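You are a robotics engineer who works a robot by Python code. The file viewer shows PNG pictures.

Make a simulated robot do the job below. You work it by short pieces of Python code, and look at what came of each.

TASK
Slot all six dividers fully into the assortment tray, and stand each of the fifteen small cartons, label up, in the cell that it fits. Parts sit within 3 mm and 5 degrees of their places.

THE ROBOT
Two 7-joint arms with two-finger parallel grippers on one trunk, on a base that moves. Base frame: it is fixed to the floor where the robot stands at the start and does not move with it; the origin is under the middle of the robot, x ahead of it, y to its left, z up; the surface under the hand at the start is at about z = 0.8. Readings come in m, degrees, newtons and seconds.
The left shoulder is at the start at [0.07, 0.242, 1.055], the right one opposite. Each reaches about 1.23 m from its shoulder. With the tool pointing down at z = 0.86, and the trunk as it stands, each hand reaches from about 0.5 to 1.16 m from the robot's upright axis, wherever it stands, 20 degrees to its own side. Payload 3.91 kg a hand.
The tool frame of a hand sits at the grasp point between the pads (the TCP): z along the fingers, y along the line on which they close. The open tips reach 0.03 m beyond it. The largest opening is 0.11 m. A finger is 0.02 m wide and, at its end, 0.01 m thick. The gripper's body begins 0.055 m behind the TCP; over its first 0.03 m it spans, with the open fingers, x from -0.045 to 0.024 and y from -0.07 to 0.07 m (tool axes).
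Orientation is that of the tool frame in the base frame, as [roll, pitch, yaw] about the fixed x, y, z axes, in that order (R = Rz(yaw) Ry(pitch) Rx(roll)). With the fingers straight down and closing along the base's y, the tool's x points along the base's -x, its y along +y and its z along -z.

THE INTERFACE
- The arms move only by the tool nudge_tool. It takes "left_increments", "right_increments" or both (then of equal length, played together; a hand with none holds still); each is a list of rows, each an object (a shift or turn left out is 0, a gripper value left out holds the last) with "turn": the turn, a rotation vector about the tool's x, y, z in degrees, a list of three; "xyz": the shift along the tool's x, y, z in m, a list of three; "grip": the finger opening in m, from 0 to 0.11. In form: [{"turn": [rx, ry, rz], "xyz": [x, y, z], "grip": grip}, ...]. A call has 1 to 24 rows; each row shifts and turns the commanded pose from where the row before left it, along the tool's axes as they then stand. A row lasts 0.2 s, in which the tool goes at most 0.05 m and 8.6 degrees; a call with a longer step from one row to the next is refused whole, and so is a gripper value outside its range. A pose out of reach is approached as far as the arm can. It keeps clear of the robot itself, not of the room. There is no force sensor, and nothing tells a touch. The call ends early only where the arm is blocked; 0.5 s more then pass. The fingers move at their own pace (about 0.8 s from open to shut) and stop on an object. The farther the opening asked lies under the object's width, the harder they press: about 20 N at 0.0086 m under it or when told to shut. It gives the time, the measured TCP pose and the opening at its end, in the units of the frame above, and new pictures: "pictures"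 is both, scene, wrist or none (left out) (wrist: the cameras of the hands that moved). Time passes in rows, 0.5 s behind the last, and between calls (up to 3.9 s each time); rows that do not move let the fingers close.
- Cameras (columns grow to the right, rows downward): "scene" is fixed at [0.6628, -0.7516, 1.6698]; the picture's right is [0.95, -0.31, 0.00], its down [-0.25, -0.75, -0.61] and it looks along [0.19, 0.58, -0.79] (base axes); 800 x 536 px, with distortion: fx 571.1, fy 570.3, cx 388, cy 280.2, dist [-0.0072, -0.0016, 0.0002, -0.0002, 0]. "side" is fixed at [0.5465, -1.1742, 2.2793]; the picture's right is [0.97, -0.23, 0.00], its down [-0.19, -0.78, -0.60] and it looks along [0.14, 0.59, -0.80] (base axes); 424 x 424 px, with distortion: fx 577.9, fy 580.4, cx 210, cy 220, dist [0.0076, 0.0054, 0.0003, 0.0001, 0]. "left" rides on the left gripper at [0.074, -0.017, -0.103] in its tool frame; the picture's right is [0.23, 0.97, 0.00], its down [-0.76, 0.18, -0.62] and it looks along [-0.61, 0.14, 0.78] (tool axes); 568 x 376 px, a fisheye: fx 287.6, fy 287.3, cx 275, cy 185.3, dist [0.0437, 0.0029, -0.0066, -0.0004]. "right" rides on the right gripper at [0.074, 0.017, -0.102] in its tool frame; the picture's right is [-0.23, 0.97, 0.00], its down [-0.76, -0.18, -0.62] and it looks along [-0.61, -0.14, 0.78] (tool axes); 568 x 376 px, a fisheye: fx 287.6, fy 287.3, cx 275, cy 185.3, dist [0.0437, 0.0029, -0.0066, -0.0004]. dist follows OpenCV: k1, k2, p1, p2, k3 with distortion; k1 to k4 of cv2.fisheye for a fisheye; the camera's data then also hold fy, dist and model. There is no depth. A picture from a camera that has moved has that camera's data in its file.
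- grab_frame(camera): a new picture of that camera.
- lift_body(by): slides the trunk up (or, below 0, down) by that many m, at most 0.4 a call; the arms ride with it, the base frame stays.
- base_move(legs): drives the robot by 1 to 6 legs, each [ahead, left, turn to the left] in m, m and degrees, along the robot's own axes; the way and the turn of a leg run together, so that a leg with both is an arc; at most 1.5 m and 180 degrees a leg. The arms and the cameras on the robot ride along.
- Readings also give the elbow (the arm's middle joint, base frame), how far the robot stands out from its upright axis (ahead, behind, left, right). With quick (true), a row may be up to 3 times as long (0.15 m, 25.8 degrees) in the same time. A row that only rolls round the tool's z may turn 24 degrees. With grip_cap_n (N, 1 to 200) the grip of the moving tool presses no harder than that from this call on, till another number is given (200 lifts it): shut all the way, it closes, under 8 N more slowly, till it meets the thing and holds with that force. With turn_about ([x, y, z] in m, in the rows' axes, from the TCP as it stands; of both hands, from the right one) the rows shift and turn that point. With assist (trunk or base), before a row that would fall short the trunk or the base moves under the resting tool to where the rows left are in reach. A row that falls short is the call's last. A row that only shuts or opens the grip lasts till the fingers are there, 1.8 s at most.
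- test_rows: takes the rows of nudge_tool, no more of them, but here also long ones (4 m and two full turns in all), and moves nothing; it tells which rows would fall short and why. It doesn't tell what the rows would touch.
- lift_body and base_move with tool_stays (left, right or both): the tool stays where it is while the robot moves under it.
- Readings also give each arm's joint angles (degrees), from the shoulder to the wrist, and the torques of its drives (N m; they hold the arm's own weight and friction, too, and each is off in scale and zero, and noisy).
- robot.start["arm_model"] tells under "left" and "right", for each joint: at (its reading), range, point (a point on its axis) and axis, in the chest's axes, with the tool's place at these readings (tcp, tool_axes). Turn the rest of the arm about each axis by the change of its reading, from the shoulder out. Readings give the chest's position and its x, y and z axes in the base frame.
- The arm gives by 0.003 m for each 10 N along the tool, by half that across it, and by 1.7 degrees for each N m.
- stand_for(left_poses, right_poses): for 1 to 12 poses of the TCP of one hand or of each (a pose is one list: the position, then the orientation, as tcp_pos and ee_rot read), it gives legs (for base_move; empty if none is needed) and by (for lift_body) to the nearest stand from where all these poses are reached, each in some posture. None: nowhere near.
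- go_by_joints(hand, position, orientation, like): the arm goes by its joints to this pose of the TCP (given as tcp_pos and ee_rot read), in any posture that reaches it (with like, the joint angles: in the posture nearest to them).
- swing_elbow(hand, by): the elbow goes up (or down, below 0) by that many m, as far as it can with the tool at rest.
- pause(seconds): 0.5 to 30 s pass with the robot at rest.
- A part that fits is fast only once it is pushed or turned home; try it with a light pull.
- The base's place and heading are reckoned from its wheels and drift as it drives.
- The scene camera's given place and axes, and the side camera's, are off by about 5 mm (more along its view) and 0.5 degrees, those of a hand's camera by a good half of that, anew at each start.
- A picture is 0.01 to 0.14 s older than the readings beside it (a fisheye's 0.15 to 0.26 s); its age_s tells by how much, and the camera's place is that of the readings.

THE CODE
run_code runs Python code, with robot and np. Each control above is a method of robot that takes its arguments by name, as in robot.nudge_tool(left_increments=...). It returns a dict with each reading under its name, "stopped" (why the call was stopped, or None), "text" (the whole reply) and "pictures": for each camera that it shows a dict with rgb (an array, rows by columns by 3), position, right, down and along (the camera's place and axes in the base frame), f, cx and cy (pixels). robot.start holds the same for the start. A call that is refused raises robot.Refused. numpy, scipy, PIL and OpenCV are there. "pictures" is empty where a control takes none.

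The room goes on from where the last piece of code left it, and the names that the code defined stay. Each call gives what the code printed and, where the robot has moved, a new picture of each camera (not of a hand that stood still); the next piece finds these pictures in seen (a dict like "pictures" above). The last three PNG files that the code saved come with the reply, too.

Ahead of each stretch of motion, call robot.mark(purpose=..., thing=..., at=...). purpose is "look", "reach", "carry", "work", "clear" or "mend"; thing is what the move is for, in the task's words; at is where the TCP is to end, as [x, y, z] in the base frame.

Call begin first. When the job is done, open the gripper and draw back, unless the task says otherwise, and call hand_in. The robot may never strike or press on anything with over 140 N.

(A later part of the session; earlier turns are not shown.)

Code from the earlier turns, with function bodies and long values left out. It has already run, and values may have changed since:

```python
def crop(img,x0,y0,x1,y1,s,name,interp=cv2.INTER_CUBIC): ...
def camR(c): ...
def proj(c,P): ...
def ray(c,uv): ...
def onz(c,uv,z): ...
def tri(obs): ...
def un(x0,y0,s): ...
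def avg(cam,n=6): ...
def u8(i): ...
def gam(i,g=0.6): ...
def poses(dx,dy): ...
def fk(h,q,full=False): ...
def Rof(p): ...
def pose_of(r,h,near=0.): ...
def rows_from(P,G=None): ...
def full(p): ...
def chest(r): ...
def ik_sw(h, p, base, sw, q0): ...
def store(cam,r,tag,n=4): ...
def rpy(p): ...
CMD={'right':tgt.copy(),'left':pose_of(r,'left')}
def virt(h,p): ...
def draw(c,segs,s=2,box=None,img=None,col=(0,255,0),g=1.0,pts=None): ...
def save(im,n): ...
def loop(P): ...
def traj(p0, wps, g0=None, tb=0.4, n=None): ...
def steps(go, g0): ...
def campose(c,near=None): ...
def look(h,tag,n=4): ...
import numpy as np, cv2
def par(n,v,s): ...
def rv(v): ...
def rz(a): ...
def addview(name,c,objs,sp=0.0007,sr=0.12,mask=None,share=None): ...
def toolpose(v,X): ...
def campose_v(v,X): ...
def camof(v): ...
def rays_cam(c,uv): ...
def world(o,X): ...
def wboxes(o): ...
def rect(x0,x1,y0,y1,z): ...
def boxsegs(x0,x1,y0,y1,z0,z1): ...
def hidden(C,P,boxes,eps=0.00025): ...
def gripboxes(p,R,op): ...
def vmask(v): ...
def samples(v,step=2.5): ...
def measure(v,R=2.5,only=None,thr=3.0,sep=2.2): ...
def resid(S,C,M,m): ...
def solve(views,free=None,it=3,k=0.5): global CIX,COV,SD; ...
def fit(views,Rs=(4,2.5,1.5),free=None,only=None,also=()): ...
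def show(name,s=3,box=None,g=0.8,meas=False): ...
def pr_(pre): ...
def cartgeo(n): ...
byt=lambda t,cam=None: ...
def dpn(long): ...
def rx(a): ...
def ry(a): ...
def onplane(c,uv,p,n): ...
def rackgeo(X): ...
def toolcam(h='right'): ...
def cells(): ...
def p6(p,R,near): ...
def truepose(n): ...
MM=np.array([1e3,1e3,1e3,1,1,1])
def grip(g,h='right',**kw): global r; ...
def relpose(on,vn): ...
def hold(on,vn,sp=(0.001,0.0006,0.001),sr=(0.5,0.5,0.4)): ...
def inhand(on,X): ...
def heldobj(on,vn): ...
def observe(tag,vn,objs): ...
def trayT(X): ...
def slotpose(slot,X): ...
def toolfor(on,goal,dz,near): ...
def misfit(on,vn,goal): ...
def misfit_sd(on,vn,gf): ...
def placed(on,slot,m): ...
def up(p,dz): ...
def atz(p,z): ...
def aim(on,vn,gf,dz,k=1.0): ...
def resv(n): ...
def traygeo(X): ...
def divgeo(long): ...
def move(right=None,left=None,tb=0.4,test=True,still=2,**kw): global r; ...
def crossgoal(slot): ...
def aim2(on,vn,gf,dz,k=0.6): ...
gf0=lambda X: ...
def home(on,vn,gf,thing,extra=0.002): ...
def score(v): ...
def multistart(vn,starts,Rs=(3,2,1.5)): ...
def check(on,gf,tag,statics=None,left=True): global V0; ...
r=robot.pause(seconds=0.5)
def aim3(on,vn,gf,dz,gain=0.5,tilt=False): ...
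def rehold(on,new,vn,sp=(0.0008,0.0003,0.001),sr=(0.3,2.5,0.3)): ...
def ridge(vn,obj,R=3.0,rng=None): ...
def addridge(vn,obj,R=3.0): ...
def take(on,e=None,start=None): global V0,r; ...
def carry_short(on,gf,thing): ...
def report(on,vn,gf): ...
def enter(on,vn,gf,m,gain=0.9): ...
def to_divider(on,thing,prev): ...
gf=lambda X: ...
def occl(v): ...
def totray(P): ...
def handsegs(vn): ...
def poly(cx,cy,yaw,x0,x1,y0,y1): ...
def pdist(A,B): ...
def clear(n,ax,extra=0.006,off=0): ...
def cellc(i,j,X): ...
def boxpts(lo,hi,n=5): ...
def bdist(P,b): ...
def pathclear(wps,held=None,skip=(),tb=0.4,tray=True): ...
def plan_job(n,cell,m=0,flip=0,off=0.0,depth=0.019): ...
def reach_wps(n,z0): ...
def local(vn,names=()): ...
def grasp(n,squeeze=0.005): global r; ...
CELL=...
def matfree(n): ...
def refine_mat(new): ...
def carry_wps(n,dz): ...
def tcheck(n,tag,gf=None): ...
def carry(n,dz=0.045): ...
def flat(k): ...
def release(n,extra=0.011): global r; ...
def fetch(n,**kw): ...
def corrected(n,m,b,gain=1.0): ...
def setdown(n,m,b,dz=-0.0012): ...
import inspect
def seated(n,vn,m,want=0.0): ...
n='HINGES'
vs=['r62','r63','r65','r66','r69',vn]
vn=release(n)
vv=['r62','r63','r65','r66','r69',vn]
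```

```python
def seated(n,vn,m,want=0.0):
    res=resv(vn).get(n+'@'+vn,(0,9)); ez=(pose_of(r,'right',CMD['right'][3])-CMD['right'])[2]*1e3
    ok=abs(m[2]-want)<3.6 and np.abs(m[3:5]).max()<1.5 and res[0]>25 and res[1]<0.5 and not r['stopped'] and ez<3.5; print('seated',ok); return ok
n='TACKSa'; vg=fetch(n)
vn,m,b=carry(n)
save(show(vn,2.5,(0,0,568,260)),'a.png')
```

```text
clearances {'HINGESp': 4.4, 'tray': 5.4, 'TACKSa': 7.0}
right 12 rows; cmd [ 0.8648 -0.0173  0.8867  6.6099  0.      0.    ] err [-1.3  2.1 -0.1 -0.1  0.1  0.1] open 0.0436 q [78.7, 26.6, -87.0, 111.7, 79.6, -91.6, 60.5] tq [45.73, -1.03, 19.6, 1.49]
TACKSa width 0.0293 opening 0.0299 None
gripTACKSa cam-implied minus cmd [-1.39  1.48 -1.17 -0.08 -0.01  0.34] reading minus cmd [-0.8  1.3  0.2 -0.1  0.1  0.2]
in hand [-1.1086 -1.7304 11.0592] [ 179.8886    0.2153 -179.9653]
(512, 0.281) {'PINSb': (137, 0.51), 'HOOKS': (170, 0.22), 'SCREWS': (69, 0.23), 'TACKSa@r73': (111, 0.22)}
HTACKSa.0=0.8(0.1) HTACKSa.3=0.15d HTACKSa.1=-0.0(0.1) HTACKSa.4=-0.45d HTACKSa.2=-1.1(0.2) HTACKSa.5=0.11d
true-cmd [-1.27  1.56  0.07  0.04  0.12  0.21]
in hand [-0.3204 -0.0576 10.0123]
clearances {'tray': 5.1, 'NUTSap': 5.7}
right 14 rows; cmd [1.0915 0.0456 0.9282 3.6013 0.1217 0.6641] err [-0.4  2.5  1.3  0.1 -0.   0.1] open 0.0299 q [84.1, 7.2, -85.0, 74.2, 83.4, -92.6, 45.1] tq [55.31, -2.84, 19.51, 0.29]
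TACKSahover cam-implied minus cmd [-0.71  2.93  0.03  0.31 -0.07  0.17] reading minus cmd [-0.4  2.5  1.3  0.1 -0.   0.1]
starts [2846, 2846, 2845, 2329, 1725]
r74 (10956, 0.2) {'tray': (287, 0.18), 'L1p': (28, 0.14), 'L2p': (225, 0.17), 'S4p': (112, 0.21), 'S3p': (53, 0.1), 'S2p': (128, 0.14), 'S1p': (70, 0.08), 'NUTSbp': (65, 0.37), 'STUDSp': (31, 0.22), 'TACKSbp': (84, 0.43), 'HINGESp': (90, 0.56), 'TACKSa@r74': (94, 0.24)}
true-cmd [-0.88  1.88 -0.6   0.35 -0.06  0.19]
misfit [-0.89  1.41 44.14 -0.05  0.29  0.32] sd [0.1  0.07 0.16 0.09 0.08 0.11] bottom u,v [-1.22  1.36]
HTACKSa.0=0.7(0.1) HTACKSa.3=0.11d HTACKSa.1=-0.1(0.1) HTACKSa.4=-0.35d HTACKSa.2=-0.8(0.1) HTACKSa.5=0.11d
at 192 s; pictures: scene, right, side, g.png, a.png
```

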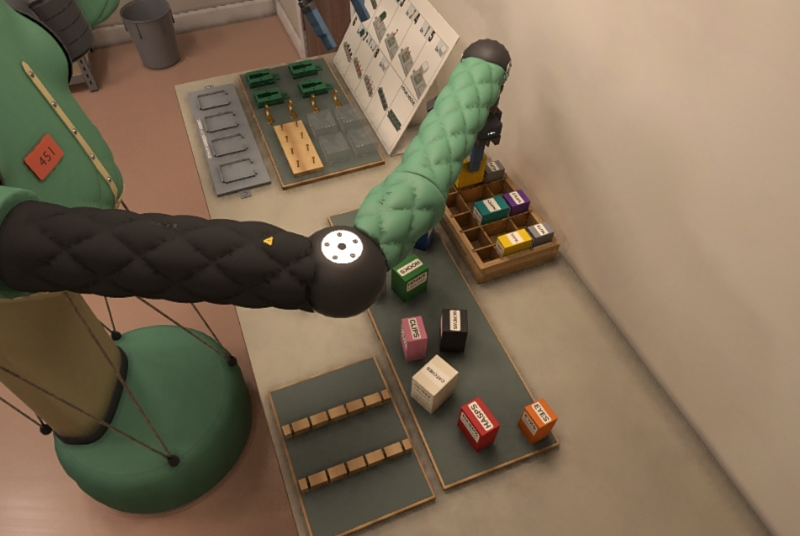

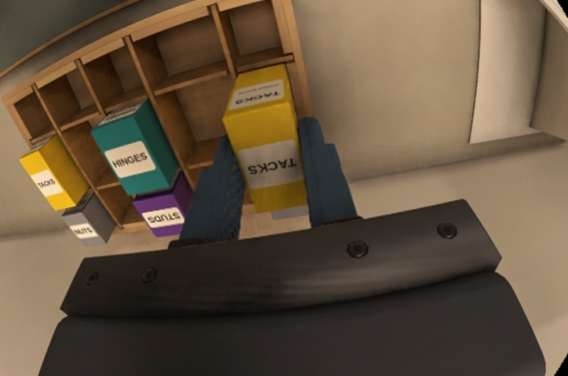

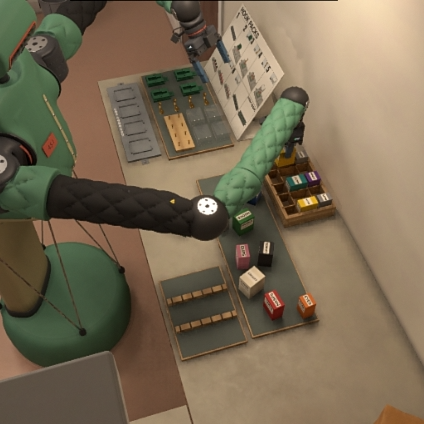

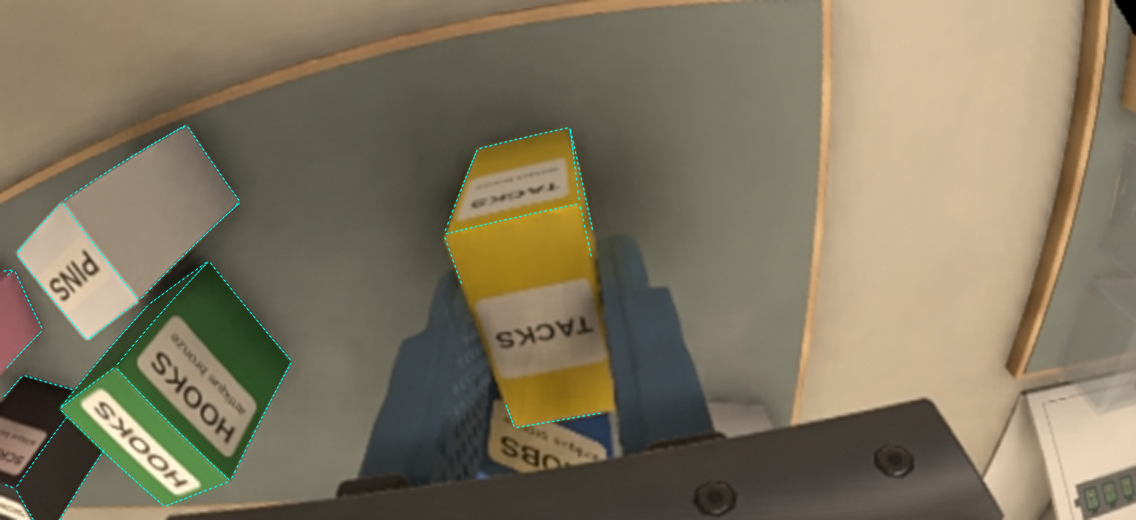

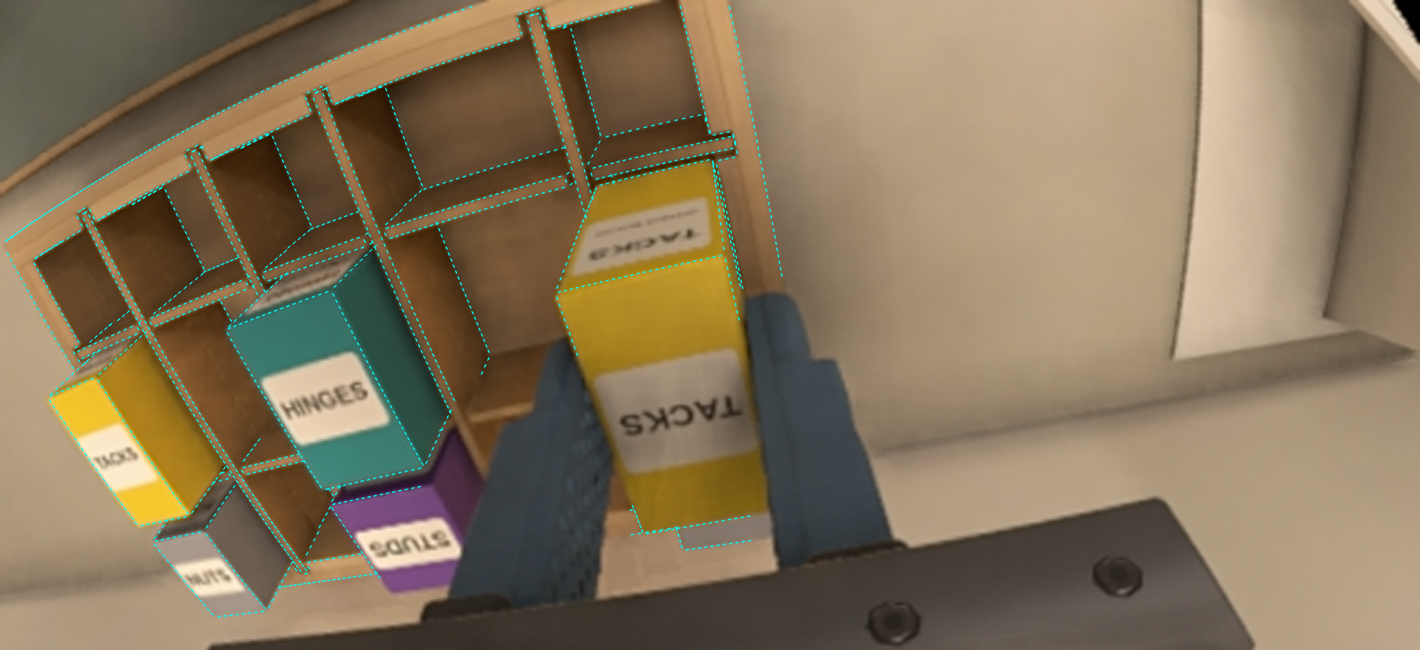

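```python
vn,m,b=setdown(n,m,b,dz=-0.0012)
if seated(n,vn,m): vn=release(n)
save(show(vn,2.5,(0,0,568,260)),'a.png')
```

```text
right 7 rows; cmd [1.0927 0.0449 0.8829 3.6013 0.1217 0.6641] err [-2.9  1.4  0.8  0.2 -0.1 -0.2] open 0.0299 q [81.4, 7.1, -86.0, 73.5, 81.0, -90.5, 44.6] tq [51.34, -2.47, 18.35, 0.51]
TACKSadown cam-implied minus cmd [-2.21  1.75  0.64  0.24 -0.22 -0.  ] reading minus cmd [-2.9  1.4  0.8  0.2 -0.1 -0.2]
starts [2491, 2490, 2488, 1701, 1317]
r75 (10694, 0.203) {'tray': (226, 0.16), 'L2p': (261, 0.23), 'S4p': (101, 0.22), 'S3p': (67, 0.15), 'S2p': (145, 0.22), 'S1p': (82, 0.12), 'NUTSbp': (35, 0.22), 'TACKSbp': (76, 0.44), 'HINGESp': (135, 0.59), 'TACKSa@r75': (79, 0.31)}
true-cmd [-1.4   1.41  1.4   0.33 -0.19  0.19]
misfit [-0.32  0.19  1.01 -0.2   0.27  0.31] sd [0.07 0.05 0.13 0.08 0.08 0.09] bottom u,v [-0.62 -0.04]
HTACKSa.0=0.7(0.1) HTACKSa.3=0.13d HTACKSa.1=-0.0(0.0) HTACKSa.4=-0.37d HTACKSa.2=-1.0(0.1) HTACKSa.5=0.10d
seated True
TACKSareleased cam-implied minus cmd [-2.07  1.13 -0.46  0.28 -0.19  0.14] reading minus cmd [-1.5  0.2 -1.4  0.3 -0.1  0. ]
starts [2722, 2713, 2712, 1588, 1405]
r76 (9990, 0.198) {'tray': (233, 0.19), 'L1p': (27, 0.12), 'L2p': (265, 0.24), 'S4p': (96, 0.2), 'S3p': (70, 0.14), 'S2p': (141, 0.21), 'S1p': (81, 0.09), 'NUTSbp': (36, 0.21), 'NUTSap': (26, 0.44), 'TACKSbp': (76, 0.42), 'HINGESp': (116, 0.57), 'TACKSap': (126, 0.34)}
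true-cmd [-0.98  1.4  -1.06  0.37 -0.15  0.17]
TACKSap.0=-0.4(0.1) TACKSap.1=-0.0(0.1) TACKSap.2=0.5(0.2) TACKSap.3=0.11d TACKSap.4=-0.39d TACKSap.5=0.40d
at 195 s; pictures: scene, right, side, a.png
```

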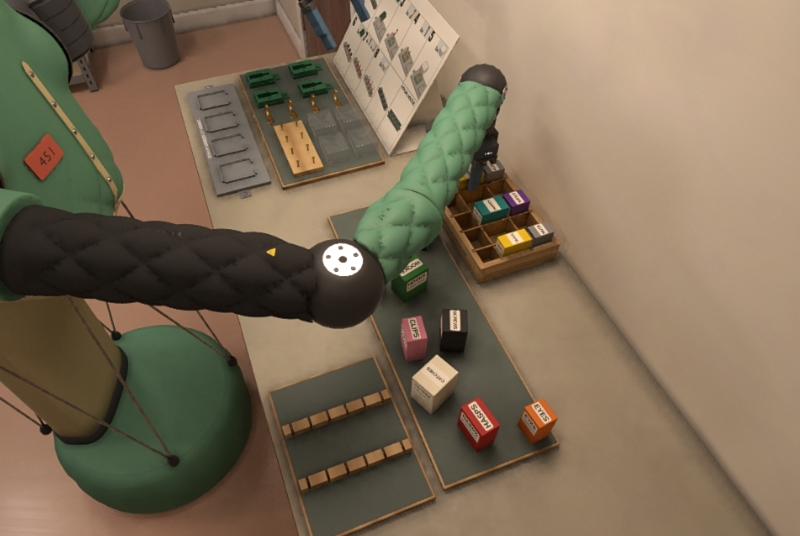

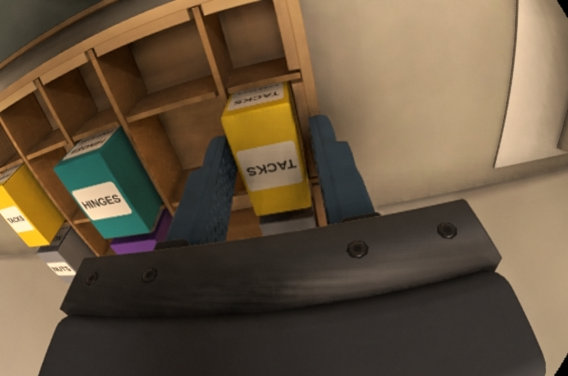

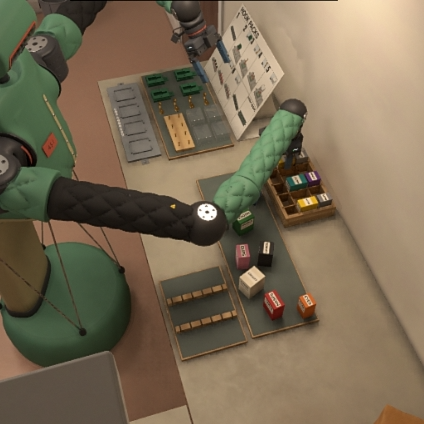

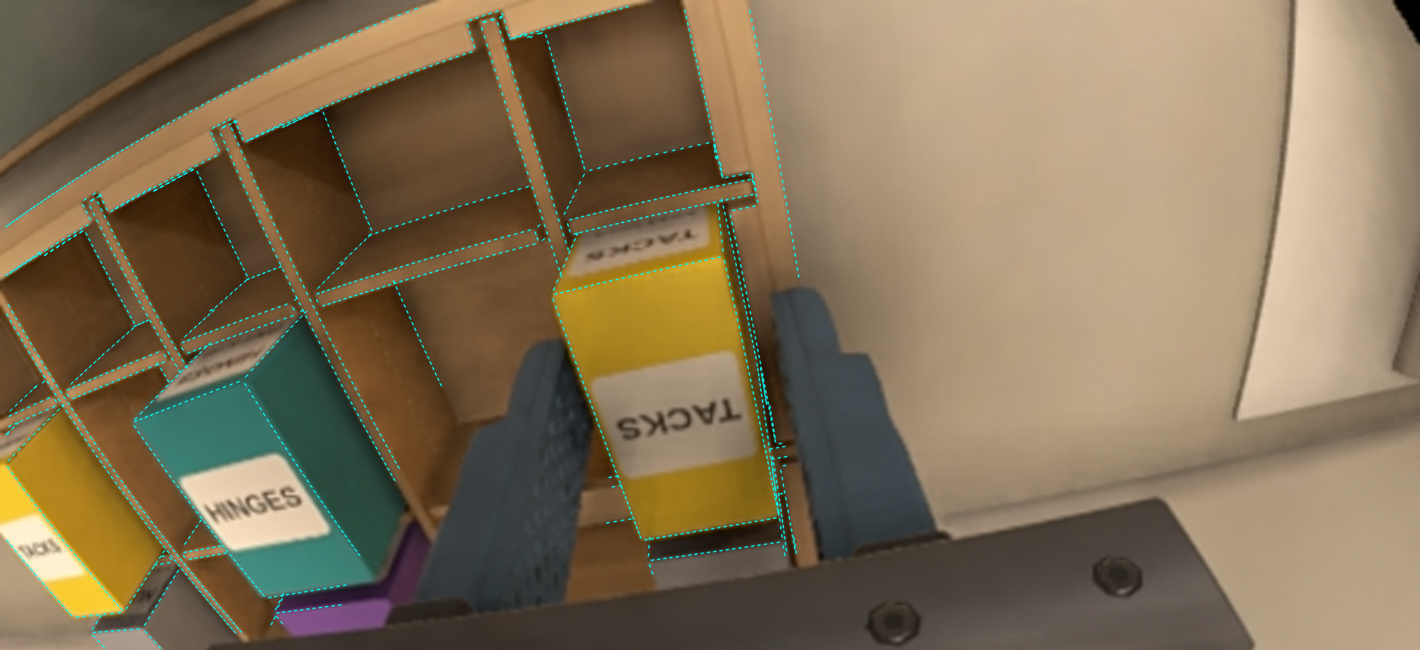

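```python
n='PINSb'; vg=fetch(n)
vn,m,b=carry(n)
save(show(vn,2.5,(0,0,568,260)),'a.png')
```

```text
clearances {'TACKSap': 3.9, 'tray': 4.6, 'PINSb': 7.0}
right 14 rows; cmd [ 0.8296 -0.1392  0.8867 18.0273  0.      0.    ] err [-1.1  0.8  0.9  0.2  0.1  0.3] open 0.0437 q [77.9, 40.1, -86.3, 117.3, 79.8, -90.5, 40.9] tq [42.82, 1.38, 19.32, 1.35]
PINSb width 0.0293 opening 0.0297 None
gripPINSb cam-implied minus cmd [-2.08  0.78 -0.01  0.18 -0.18  0.1 ] reading minus cmd [-1.2  0.8  1.   0.3 -0.2  0. ]
in hand [-1.2959 -1.5867 10.3366] [-179.8287   -0.0435 -179.7488]
(444, 0.282) {'SCREWS': (102, 0.26), 'CLIPS': (188, 0.35), 'CATCHES': (28, 0.27), 'PINSb@r77': (87, 0.21)}
HPINSb.0=1.5(0.2) HPINSb.3=0.59d HPINSb.1=0.7(0.1) HPINSb.4=-0.80d HPINSb.2=-1.8(0.2) HPINSb.5=0.04d
true-cmd [-1.75  1.09 -0.66  0.26 -0.16 -0.05]
in hand [0.0232 0.5648 8.7489]
clearances {'tray': 5.1, 'TACKSbp': 6.1, 'HOOKS': 7.5}
right 14 rows; cmd [ 1.0519 -0.1497  0.9269  3.3539  0.4558  0.6978] err [-1.8  1.9 -0.1  0.3 -0.1  0.2] open 0.0297 q [82.8, 24.9, -84.2, 84.2, 83.7, -92.2, 37.5] tq [54.55, -0.02, 20.52, 0.27]
PINSbhover cam-implied minus cmd [-1.62  1.33  0.13  0.37 -0.12  0.13] reading minus cmd [-1.8  1.9 -0.1  0.3 -0.1  0.2]
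starts [2900, 2895, 2895, 2868, 2358]
r78 (10378, 0.2) {'tray': (464, 0.16), 'L1p': (41, 0.24), 'L2p': (194, 0.14), 'S3p': (109, 0.15), 'S2p': (52, 0.18), 'S1p': (151, 0.25), 'NUTSap': (44, 0.4), 'HINGESp': (88, 0.34), 'TACKSap': (96, 0.25), 'PINSb@r78': (80, 0.13)}
true-cmd [-0.88  1.56 -0.62  0.5  -0.03  0.18]
misfit [-1.    1.24 44.23 -0.17  0.2   0.43] sd [0.14 0.11 0.22 0.15 0.09 0.22] bottom u,v [-1.24  1.04]
HPINSb.0=1.3(0.1) HPINSb.3=0.60d HPINSb.1=0.7(0.1) HPINSb.4=-0.71d HPINSb.2=-1.4(0.2) HPINSb.5=-0.11d
at 202 s; pictures: scene, right, side, g.png, a.png
```

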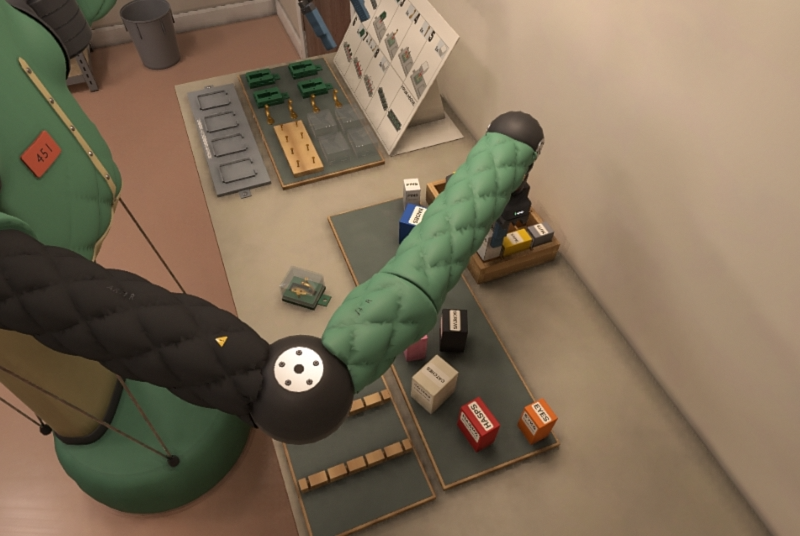

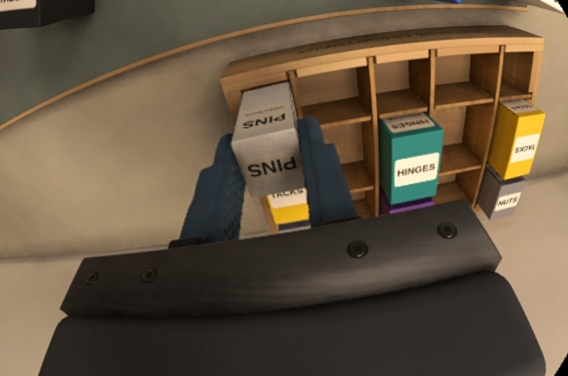

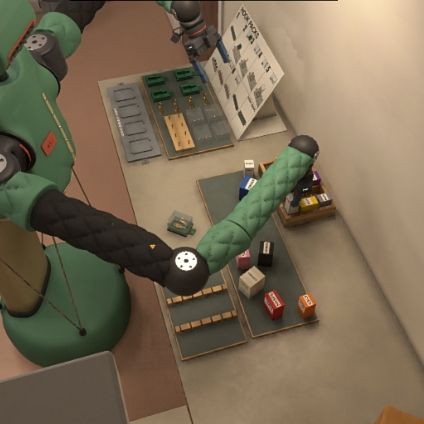

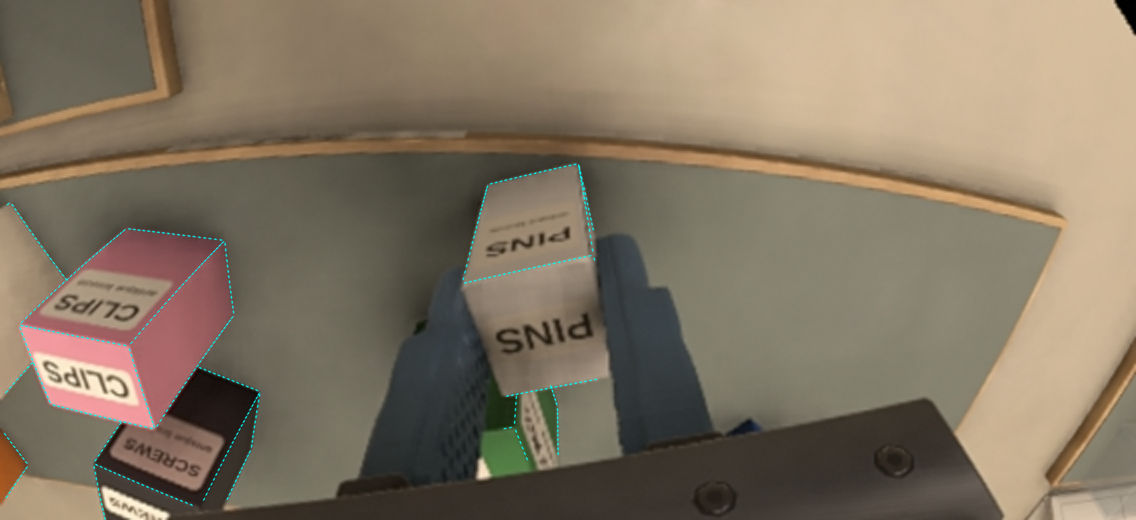

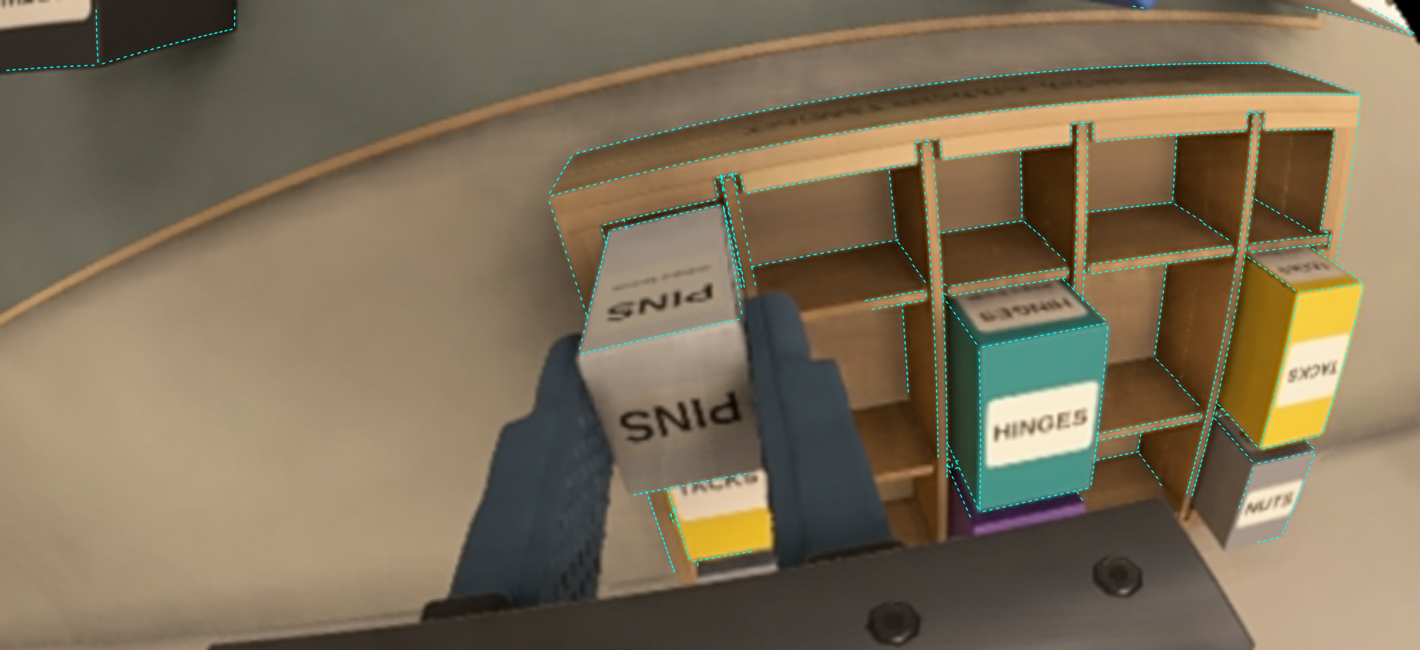

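```python
b[0]+=0.4
vn,m,b=setdown(n,m,b,dz=-0.0005)
if seated(n,vn,m): vn=release(n)
save(show(vn,2.5,(0,0,568,260)),'a.png')
```

```text
right 7 rows; cmd [ 1.0528 -0.1503  0.8822  3.0081  0.4558  0.6978] err [-1.1  1.3  1.5  0.1 -0.2  0.1] open 0.0297 q [80.2, 24.6, -84.9, 83.2, 81.4, -90.0, 37.4] tq [50.44, -0.08, 18.54, 0.78]
PINSbdown cam-implied minus cmd [-1.87  1.37  1.1   0.29 -0.14  0.1 ] reading minus cmd [-1.1  1.3  1.5  0.1 -0.2  0.1]
starts [2778, 2776, 2761, 2756, 1252]
r79 (10086, 0.199) {'tray': (451, 0.15), 'L1p': (28, 0.22), 'L2p': (200, 0.1), 'S3p': (116, 0.15), 'S2p': (59, 0.26), 'S1p': (149, 0.32), 'NUTSap': (67, 0.42), 'TACKSbp': (29, 0.6), 'HINGESp': (64, 0.32), 'TACKSap': (67, 0.31), 'PINSb@r79': (56, 0.13)}
true-cmd [-0.35  1.42  1.42  0.33 -0.03  0.38]
misfit [ 0.04  0.6   1.97 -0.32  0.34 -0.28] sd [0.1  0.08 0.18 0.13 0.08 0.19] bottom u,v [-0.35  0.24]
HPINSb.0=1.5(0.1) HPINSb.3=0.75d HPINSb.1=0.9(0.1) HPINSb.4=-0.78d HPINSb.2=-1.9(0.1) HPINSb.5=0.10d
seated True
PINSbreleased cam-implied minus cmd [-0.91  2.02  0.24  0.23 -0.11  0.23] reading minus cmd [-1.8  0.4  0.3  0.1 -0.2  0.2]
starts [2962, 2960, 2924, 2795, 1483]
r80 (9419, 0.199) {'tray': (457, 0.13), 'L1p': (27, 0.18), 'L2p': (183, 0.1), 'S4p': (29, 0.36), 'S3p': (87, 0.15), 'S2p': (58, 0.22), 'S1p': (153, 0.32), 'NUTSap': (68, 0.26), 'TACKSbp': (55, 0.29), 'HINGESp': (64, 0.26), 'TACKSap': (64, 0.29), 'PINSbp': (99, 0.36)}
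true-cmd [-0.39  1.38 -0.44  0.33 -0.08  0.31]
PINSbp.0=-0.1(0.2) PINSbp.1=-0.2(0.1) PINSbp.2=0.8(0.2) PINSbp.3=0.19d PINSbp.4=-0.40d PINSbp.5=0.43d
at 205 s; pictures: scene, right, side, a.png
```

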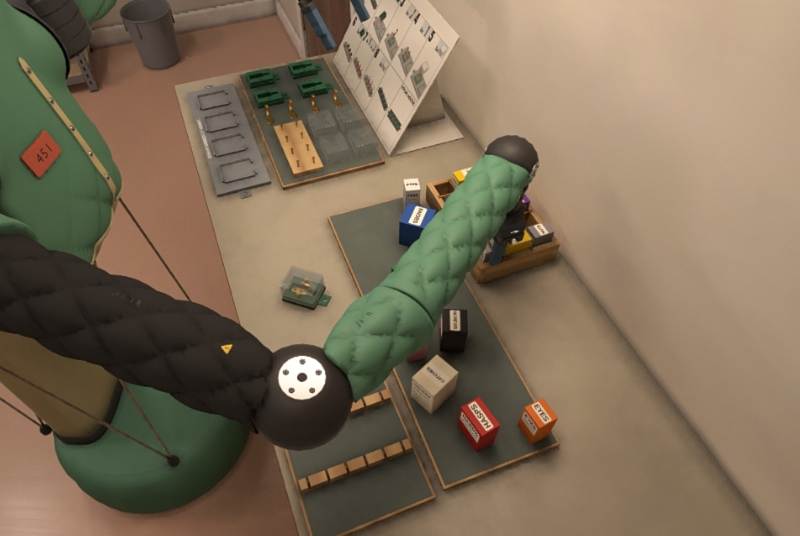

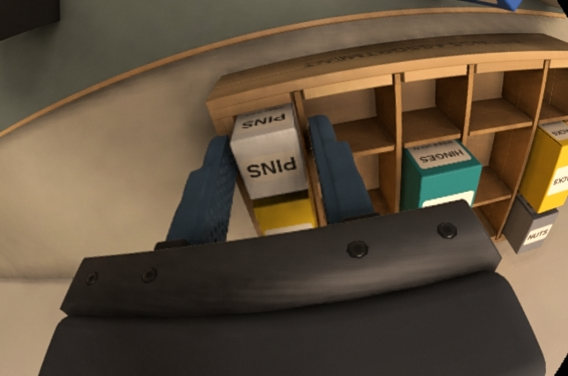

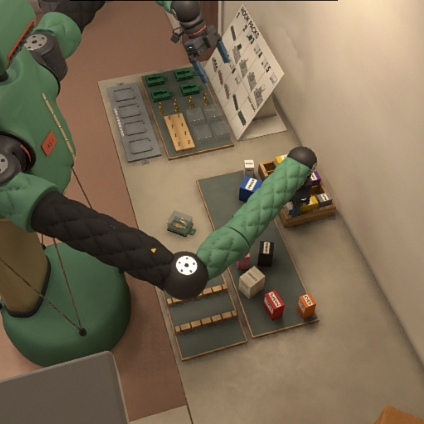

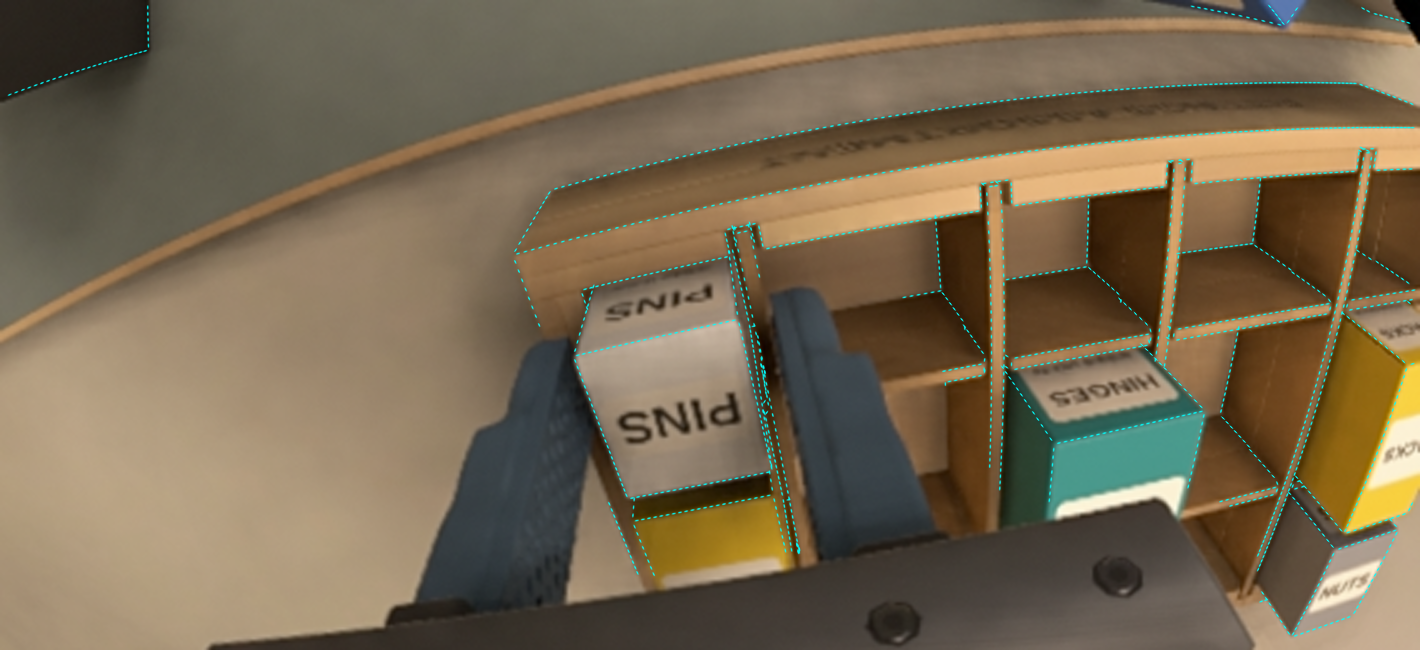

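```python
n='EYES'; vg=fetch(n)
vn,m,b=carry(n)
save(show(vn,2.5,(0,0,568,260)),'a.png')
```

```text
clearances {'PINSbp': 3.4, 'tray': 3.8, 'EYES': 6.6, 'TACKSbp': 12.9}
right 14 rows; cmd [ 0.986  -0.4779  0.8867  9.4971  0.      0.    ] err [-1.4  1.1  0.7 -0.2  0.3  0.2] open 0.0514 q [80.5, 46.4, -84.2, 80.7, 83.8, -87.6, 7.1] tq [49.22, 3.09, 19.98, 1.25]
EYES width 0.0371 opening 0.0372 None
gripEYES cam-implied minus cmd [-1.73 -0.1   0.92  0.13  0.03  0.1 ] reading minus cmd [-1.3  2.6  2.3  0.1  0.1  0.2]
in hand [-0.9044 -1.4593 13.614 ] [-179.9466    0.2756 -179.947 ]
(333, 0.235) {'SCREWS': (82, 0.31), 'HASPS': (27, 0.15), 'tray': (75, 0.38), 'NUTSbp': (34, 0.63), 'EYES@r81': (107, 0.15)}
HEYES.0=0.5(0.1) HEYES.3=0.46d HEYES.1=0.4(0.1) HEYES.4=-0.23d HEYES.2=-2.1(0.2) HEYES.5=0.18d
true-cmd [-1.07  1.3   2.6   0.05 -0.04  0.28]
in hand [-0.4069  0.4031 11.4719]
clearances {'tray': 5.1, 'HINGESp': 6.7}
right 18 rows; cmd [ 1.0459 -0.0578  0.9296  3.7063  0.4622  0.5072] err [-0.8  0.2 -1.   0.3 -0.2  0.1] open 0.0372 q [82.4, 19.0, -84.3, 85.2, 82.8, -92.4, 44.1] tq [54.1, -0.4, 20.69, 1.13]
EYEShover cam-implied minus cmd [-2.48  1.31 -1.98  0.33 -0.04  0.21] reading minus cmd [-0.8  0.2 -1.   0.3 -0.2  0.1]
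starts [2513, 2503, 2477, 2319, 1147]
r82 (9310, 0.196) {'tray': (482, 0.15), 'L2p': (115, 0.17), 'S4p': (41, 0.34), 'S1p': (112, 0.23), 'TACKSbp': (27, 0.16), 'TACKSap': (100, 0.38), 'PINSbp': (84, 0.31), 'EYES@r82': (100, 0.13)}
true-cmd [-1.06  1.59 -0.87  0.38 -0.1   0.15]
misfit [-1.14  1.15 44.08 -0.11  0.18  0.43] sd [0.12 0.11 0.17 0.15 0.1  0.19] bottom u,v [-1.35  1.03]
HEYES.0=0.4(0.1) HEYES.3=0.47d HEYES.1=0.4(0.1) HEYES.4=-0.20d HEYES.2=-2.1(0.2) HEYES.5=0.13d
at 214 s; pictures: scene, right, side, g.png, a.png
```

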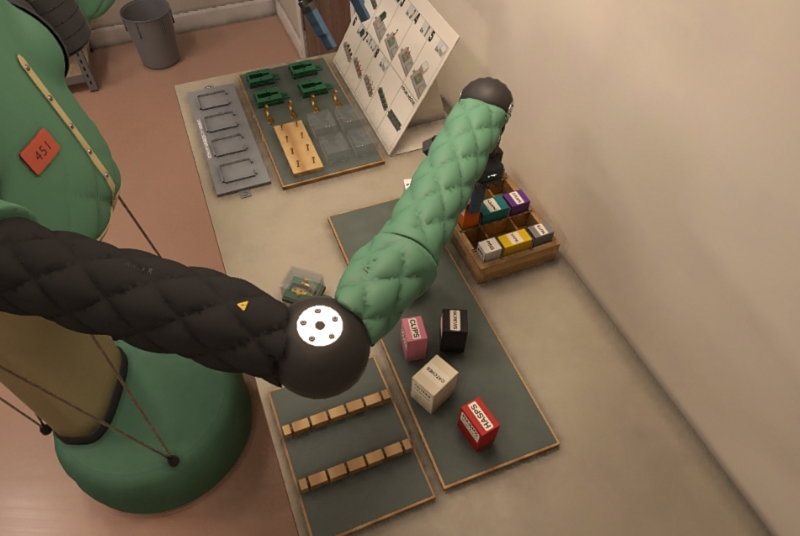

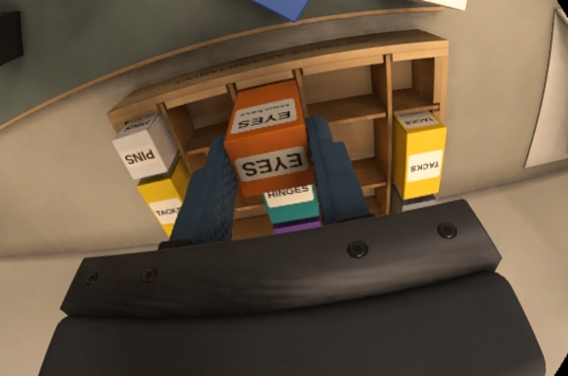

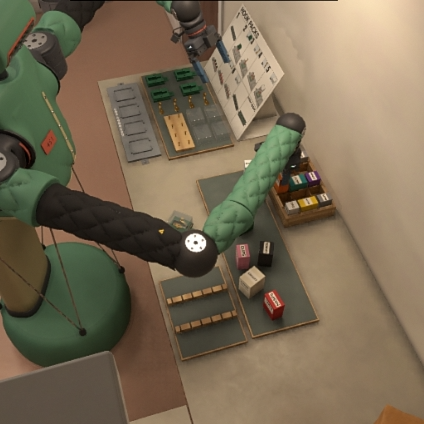

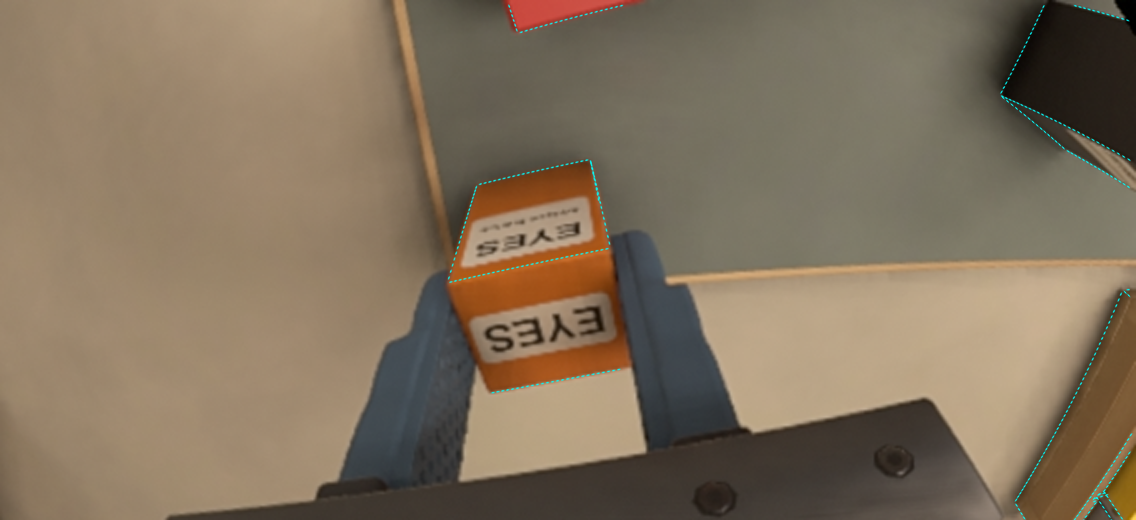

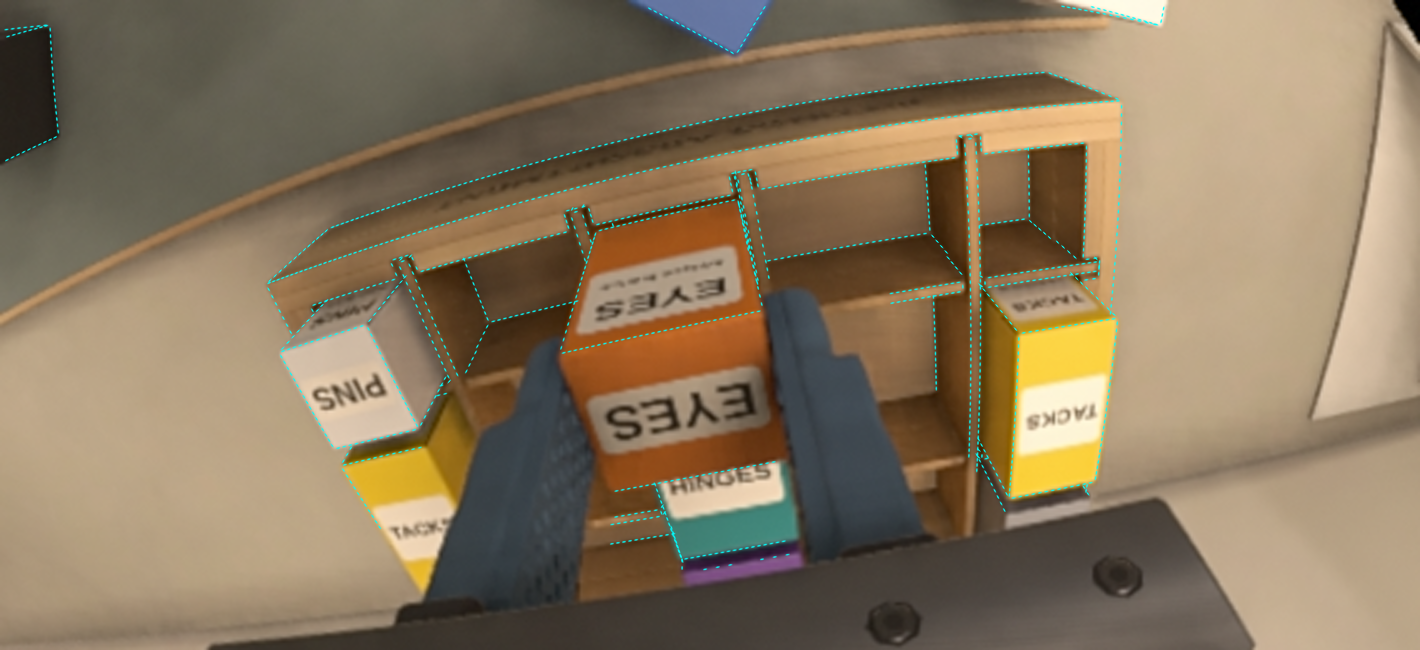

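```python
b[0]+=0.3
vn,m,b=setdown(n,m,b,dz=-0.0008)
if seated(n,vn,m): vn=release(n)
save(show(vn,2.5,(0,0,568,260)),'a.png')
J=plan_job('PINSa',CELL['PINSa']); print(J['pick'],pathclear(reach_wps('PINSa',0.921)))
```

```text
right 7 rows; cmd [ 1.0468 -0.0584  0.8848  3.3639  0.4622  0.5072] err [-2.3  0.4  1.9  0.1 -0.3  0.2] open 0.0372 q [81.1, 18.9, -86.3, 84.4, 81.7, -89.9, 44.1] tq [50.77, -2.07, 18.67, 0.64]
EYESdown cam-implied minus cmd [-2.08  1.99  1.45  0.06 -0.21  0.13] reading minus cmd [-2.3  0.4  1.9  0.1 -0.3  0.2]
starts [2376, 2376, 2374, 1658, 1159]
r83 (9166, 0.196) {'tray': (561, 0.17), 'L2p': (101, 0.19), 'S4p': (45, 0.32), 'S1p': (117, 0.2), 'HINGESp': (36, 0.82), 'TACKSap': (66, 0.51), 'PINSbp': (103, 0.34), 'EYES@r83': (70, 0.32)}
true-cmd [-0.94  0.76  2.87  0.23 -0.15  0.23]
misfit [-0.18 -0.31  3.05 -0.16  0.27  0.01] sd [0.09 0.07 0.14 0.14 0.1  0.17] bottom u,v [-0.48 -0.48]
HEYES.0=0.4(0.1) HEYES.3=0.47d HEYES.1=0.4(0.1) HEYES.4=-0.19d HEYES.2=-2.2(0.1) HEYES.5=0.06d
seated True
EYESreleased cam-implied minus cmd [-1.5   1.31  0.67  0.21  0.07 -0.03] reading minus cmd [-0.3  1.4 -1.3  0.1  0.   0.1]
starts [2503, 2500, 2499, 1549, 1160]
r84 (8673, 0.191) {'tray': (576, 0.14), 'L2p': (85, 0.14), 'S4p': (37, 0.3), 'S1p': (95, 0.26), 'HINGESp': (39, 0.21), 'TACKSap': (65, 0.45), 'PINSbp': (86, 0.21), 'EYESp': (91, 0.51)}
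true-cmd [-0.54  0.52 -0.59  0.21  0.06  0.12]
EYESp.0=0.2(0.2) EYESp.1=-0.2(0.1) EYESp.2=1.2(0.3) EYESp.3=0.05d EYESp.4=-0.33d EYESp.5=0.57d
[ 0.9681  0.0476  0.8867 79.0767  0.      0.    ] {'EYESp': np.float64(4.2), 'tray': np.float64(6.3), 'PINSa': np.float64(6.9), 'HINGESp': np.float64(13.9)}
at 217 s; pictures: scene, right, side, a.png
```

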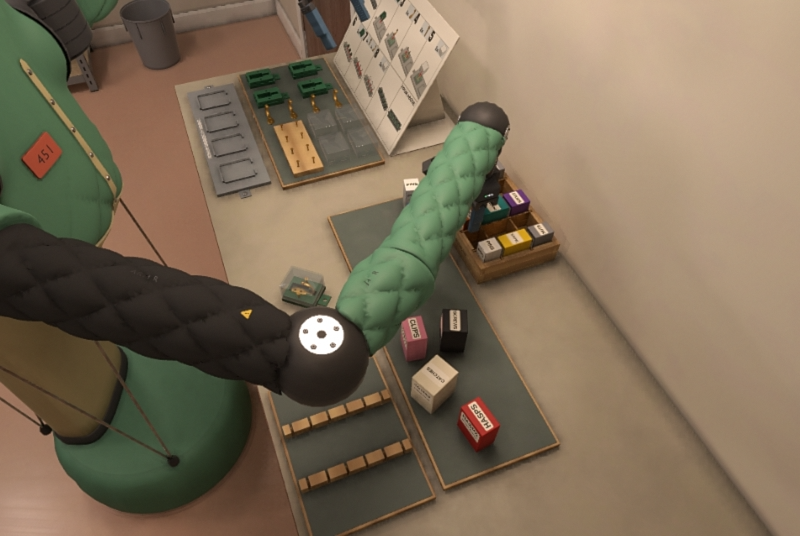

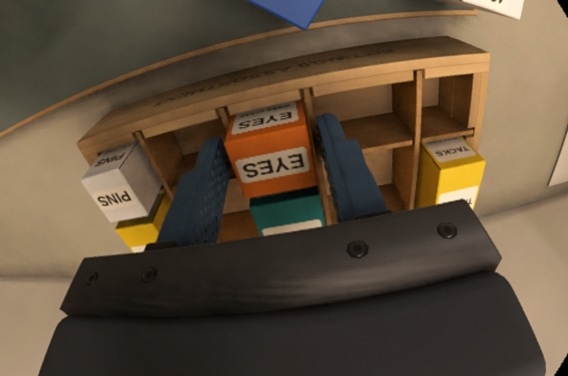

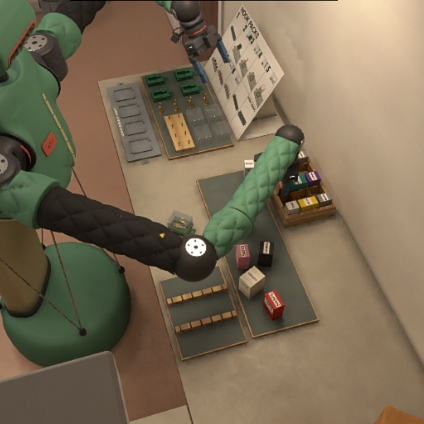

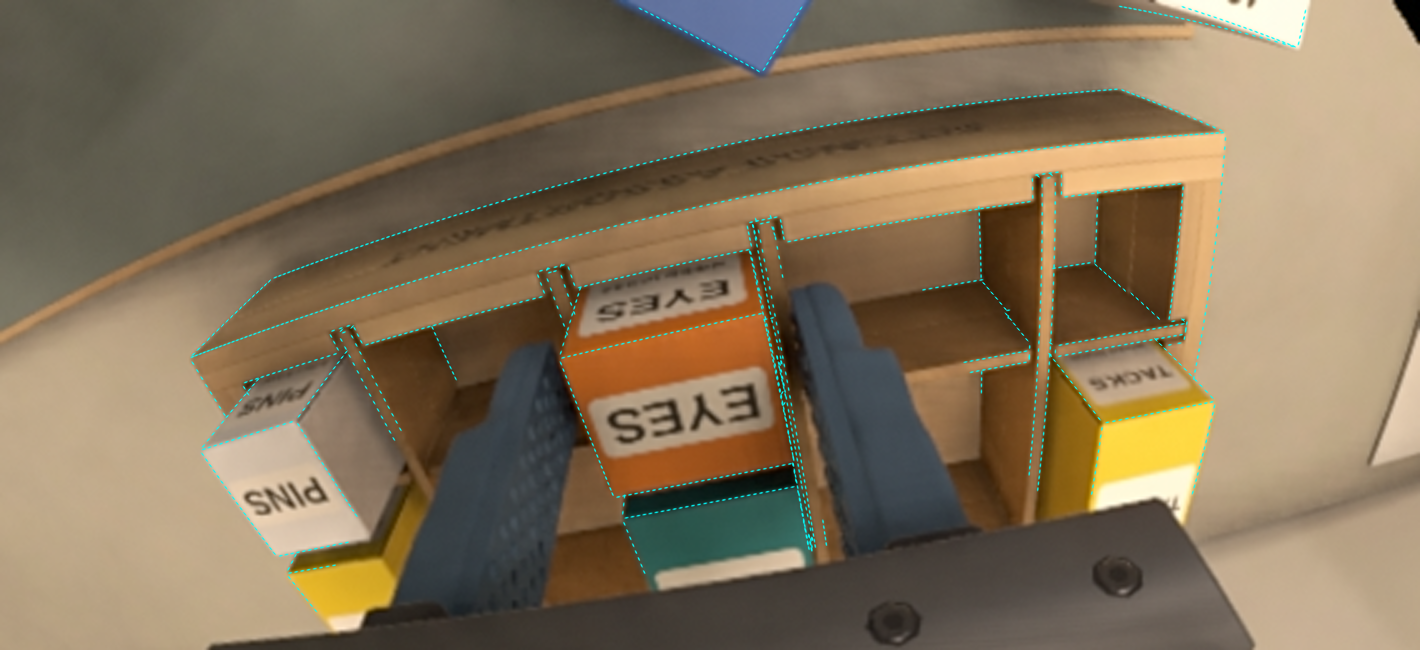

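```python
n='PINSa'; vg=fetch(n)
vn,m,b=carry(n)
save(show(vn,2.5,(0,0,568,260)),'a.png')
```

```text
clearances {'EYESp': 4.2, 'tray': 6.3, 'PINSa': 6.9, 'HINGESp': 13.9}
right 16 rows; cmd [ 0.9681  0.0476  0.8867 79.0767  0.      0.    ] err [-1.9  0.5 -0.   0.2  0.  -0.1] open 0.0434 q [81.6, 15.6, -89.3, 95.2, 81.4, -88.9, -17.3] tq [49.7, -1.72, 20.02, 0.42]
PINSa width 0.0293 opening 0.0294 None
gripPINSa cam-implied minus cmd [-2.46  0.83  0.41  0.28  0.23  0.07] reading minus cmd [-1.9  0.5  0.3  0.2  0.2  0.1]
in hand [-0.2275 -1.565  11.7701] [-179.9311    0.2554  -89.6722]
(1132, 0.242) {'KNOBS': (85, 0.55), 'tray': (250, 0.25), 'L1p': (58, 0.24), 'L2p': (159, 0.14), 'S2p': (106, 0.13), 'S1p': (117, 0.22), 'NUTSap': (47, 0.21), 'HINGESp': (33, 0.51), 'TACKSap': (100, 0.38), 'EYESp': (88, 0.41), 'PINSa@r85': (89, 0.37)}
HPINSa.0=0.6(0.2) HPINSa.3=-0.06d HPINSa.1=-0.1(0.1) HPINSa.4=-0.90d HPINSa.2=-1.2(0.2) HPINSa.5=-0.52d
true-cmd [-1.53  0.06  0.77  0.33  0.25  0.06]
in hand [ 0.4372 -0.0497 10.4961]
clearances {'tray': 5.1, 'TACKSap': 6.1}
right 18 rows; cmd [1.0406 0.0425 0.9287 3.065  0.1848 0.891 ] err [-1.7  0.2 -0.6 -0.1 -0.2  0.2] open 0.0294 q [83.5, 11.4, -85.9, 83.7, 83.8, -92.4, 51.3] tq [54.23, -2.29, 20.4, 1.03]
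PINSahover cam-implied minus cmd [-2.24  0.42 -0.65 -0.01 -0.21  0.37] reading minus cmd [-1.7  0.2 -0.6 -0.1 -0.2  0.2]
starts [2352, 2333, 2333, 2333, 961]
r86 (9393, 0.191) {'tray': (343, 0.12), 'L1p': (36, 0.22), 'L2p': (42, 0.14), 'S4p': (52, 0.15), 'S2p': (45, 0.15), 'TACKSbp': (77, 0.35), 'HINGESp': (45, 0.24), 'PINSbp': (59, 0.31), 'EYESp': (90, 0.39), 'PINSa@r86': (70, 0.37)}
true-cmd [-1.19  0.45  0.08  0.07 -0.08  0.3 ]
misfit [-0.08 -1.31 44.83 -0.38 -0.13  0.45] sd [0.11 0.14 0.24 0.13 0.12 0.23] bottom u,v [-1.74 -0.07]
HPINSa.0=0.5(0.1) HPINSa.3=-0.01d HPINSa.1=0.0(0.1) HPINSa.4=-0.82d HPINSa.2=-1.0(0.2) HPINSa.5=-0.84d
at 225 s; pictures: scene, right, side, g.png, a.png
```

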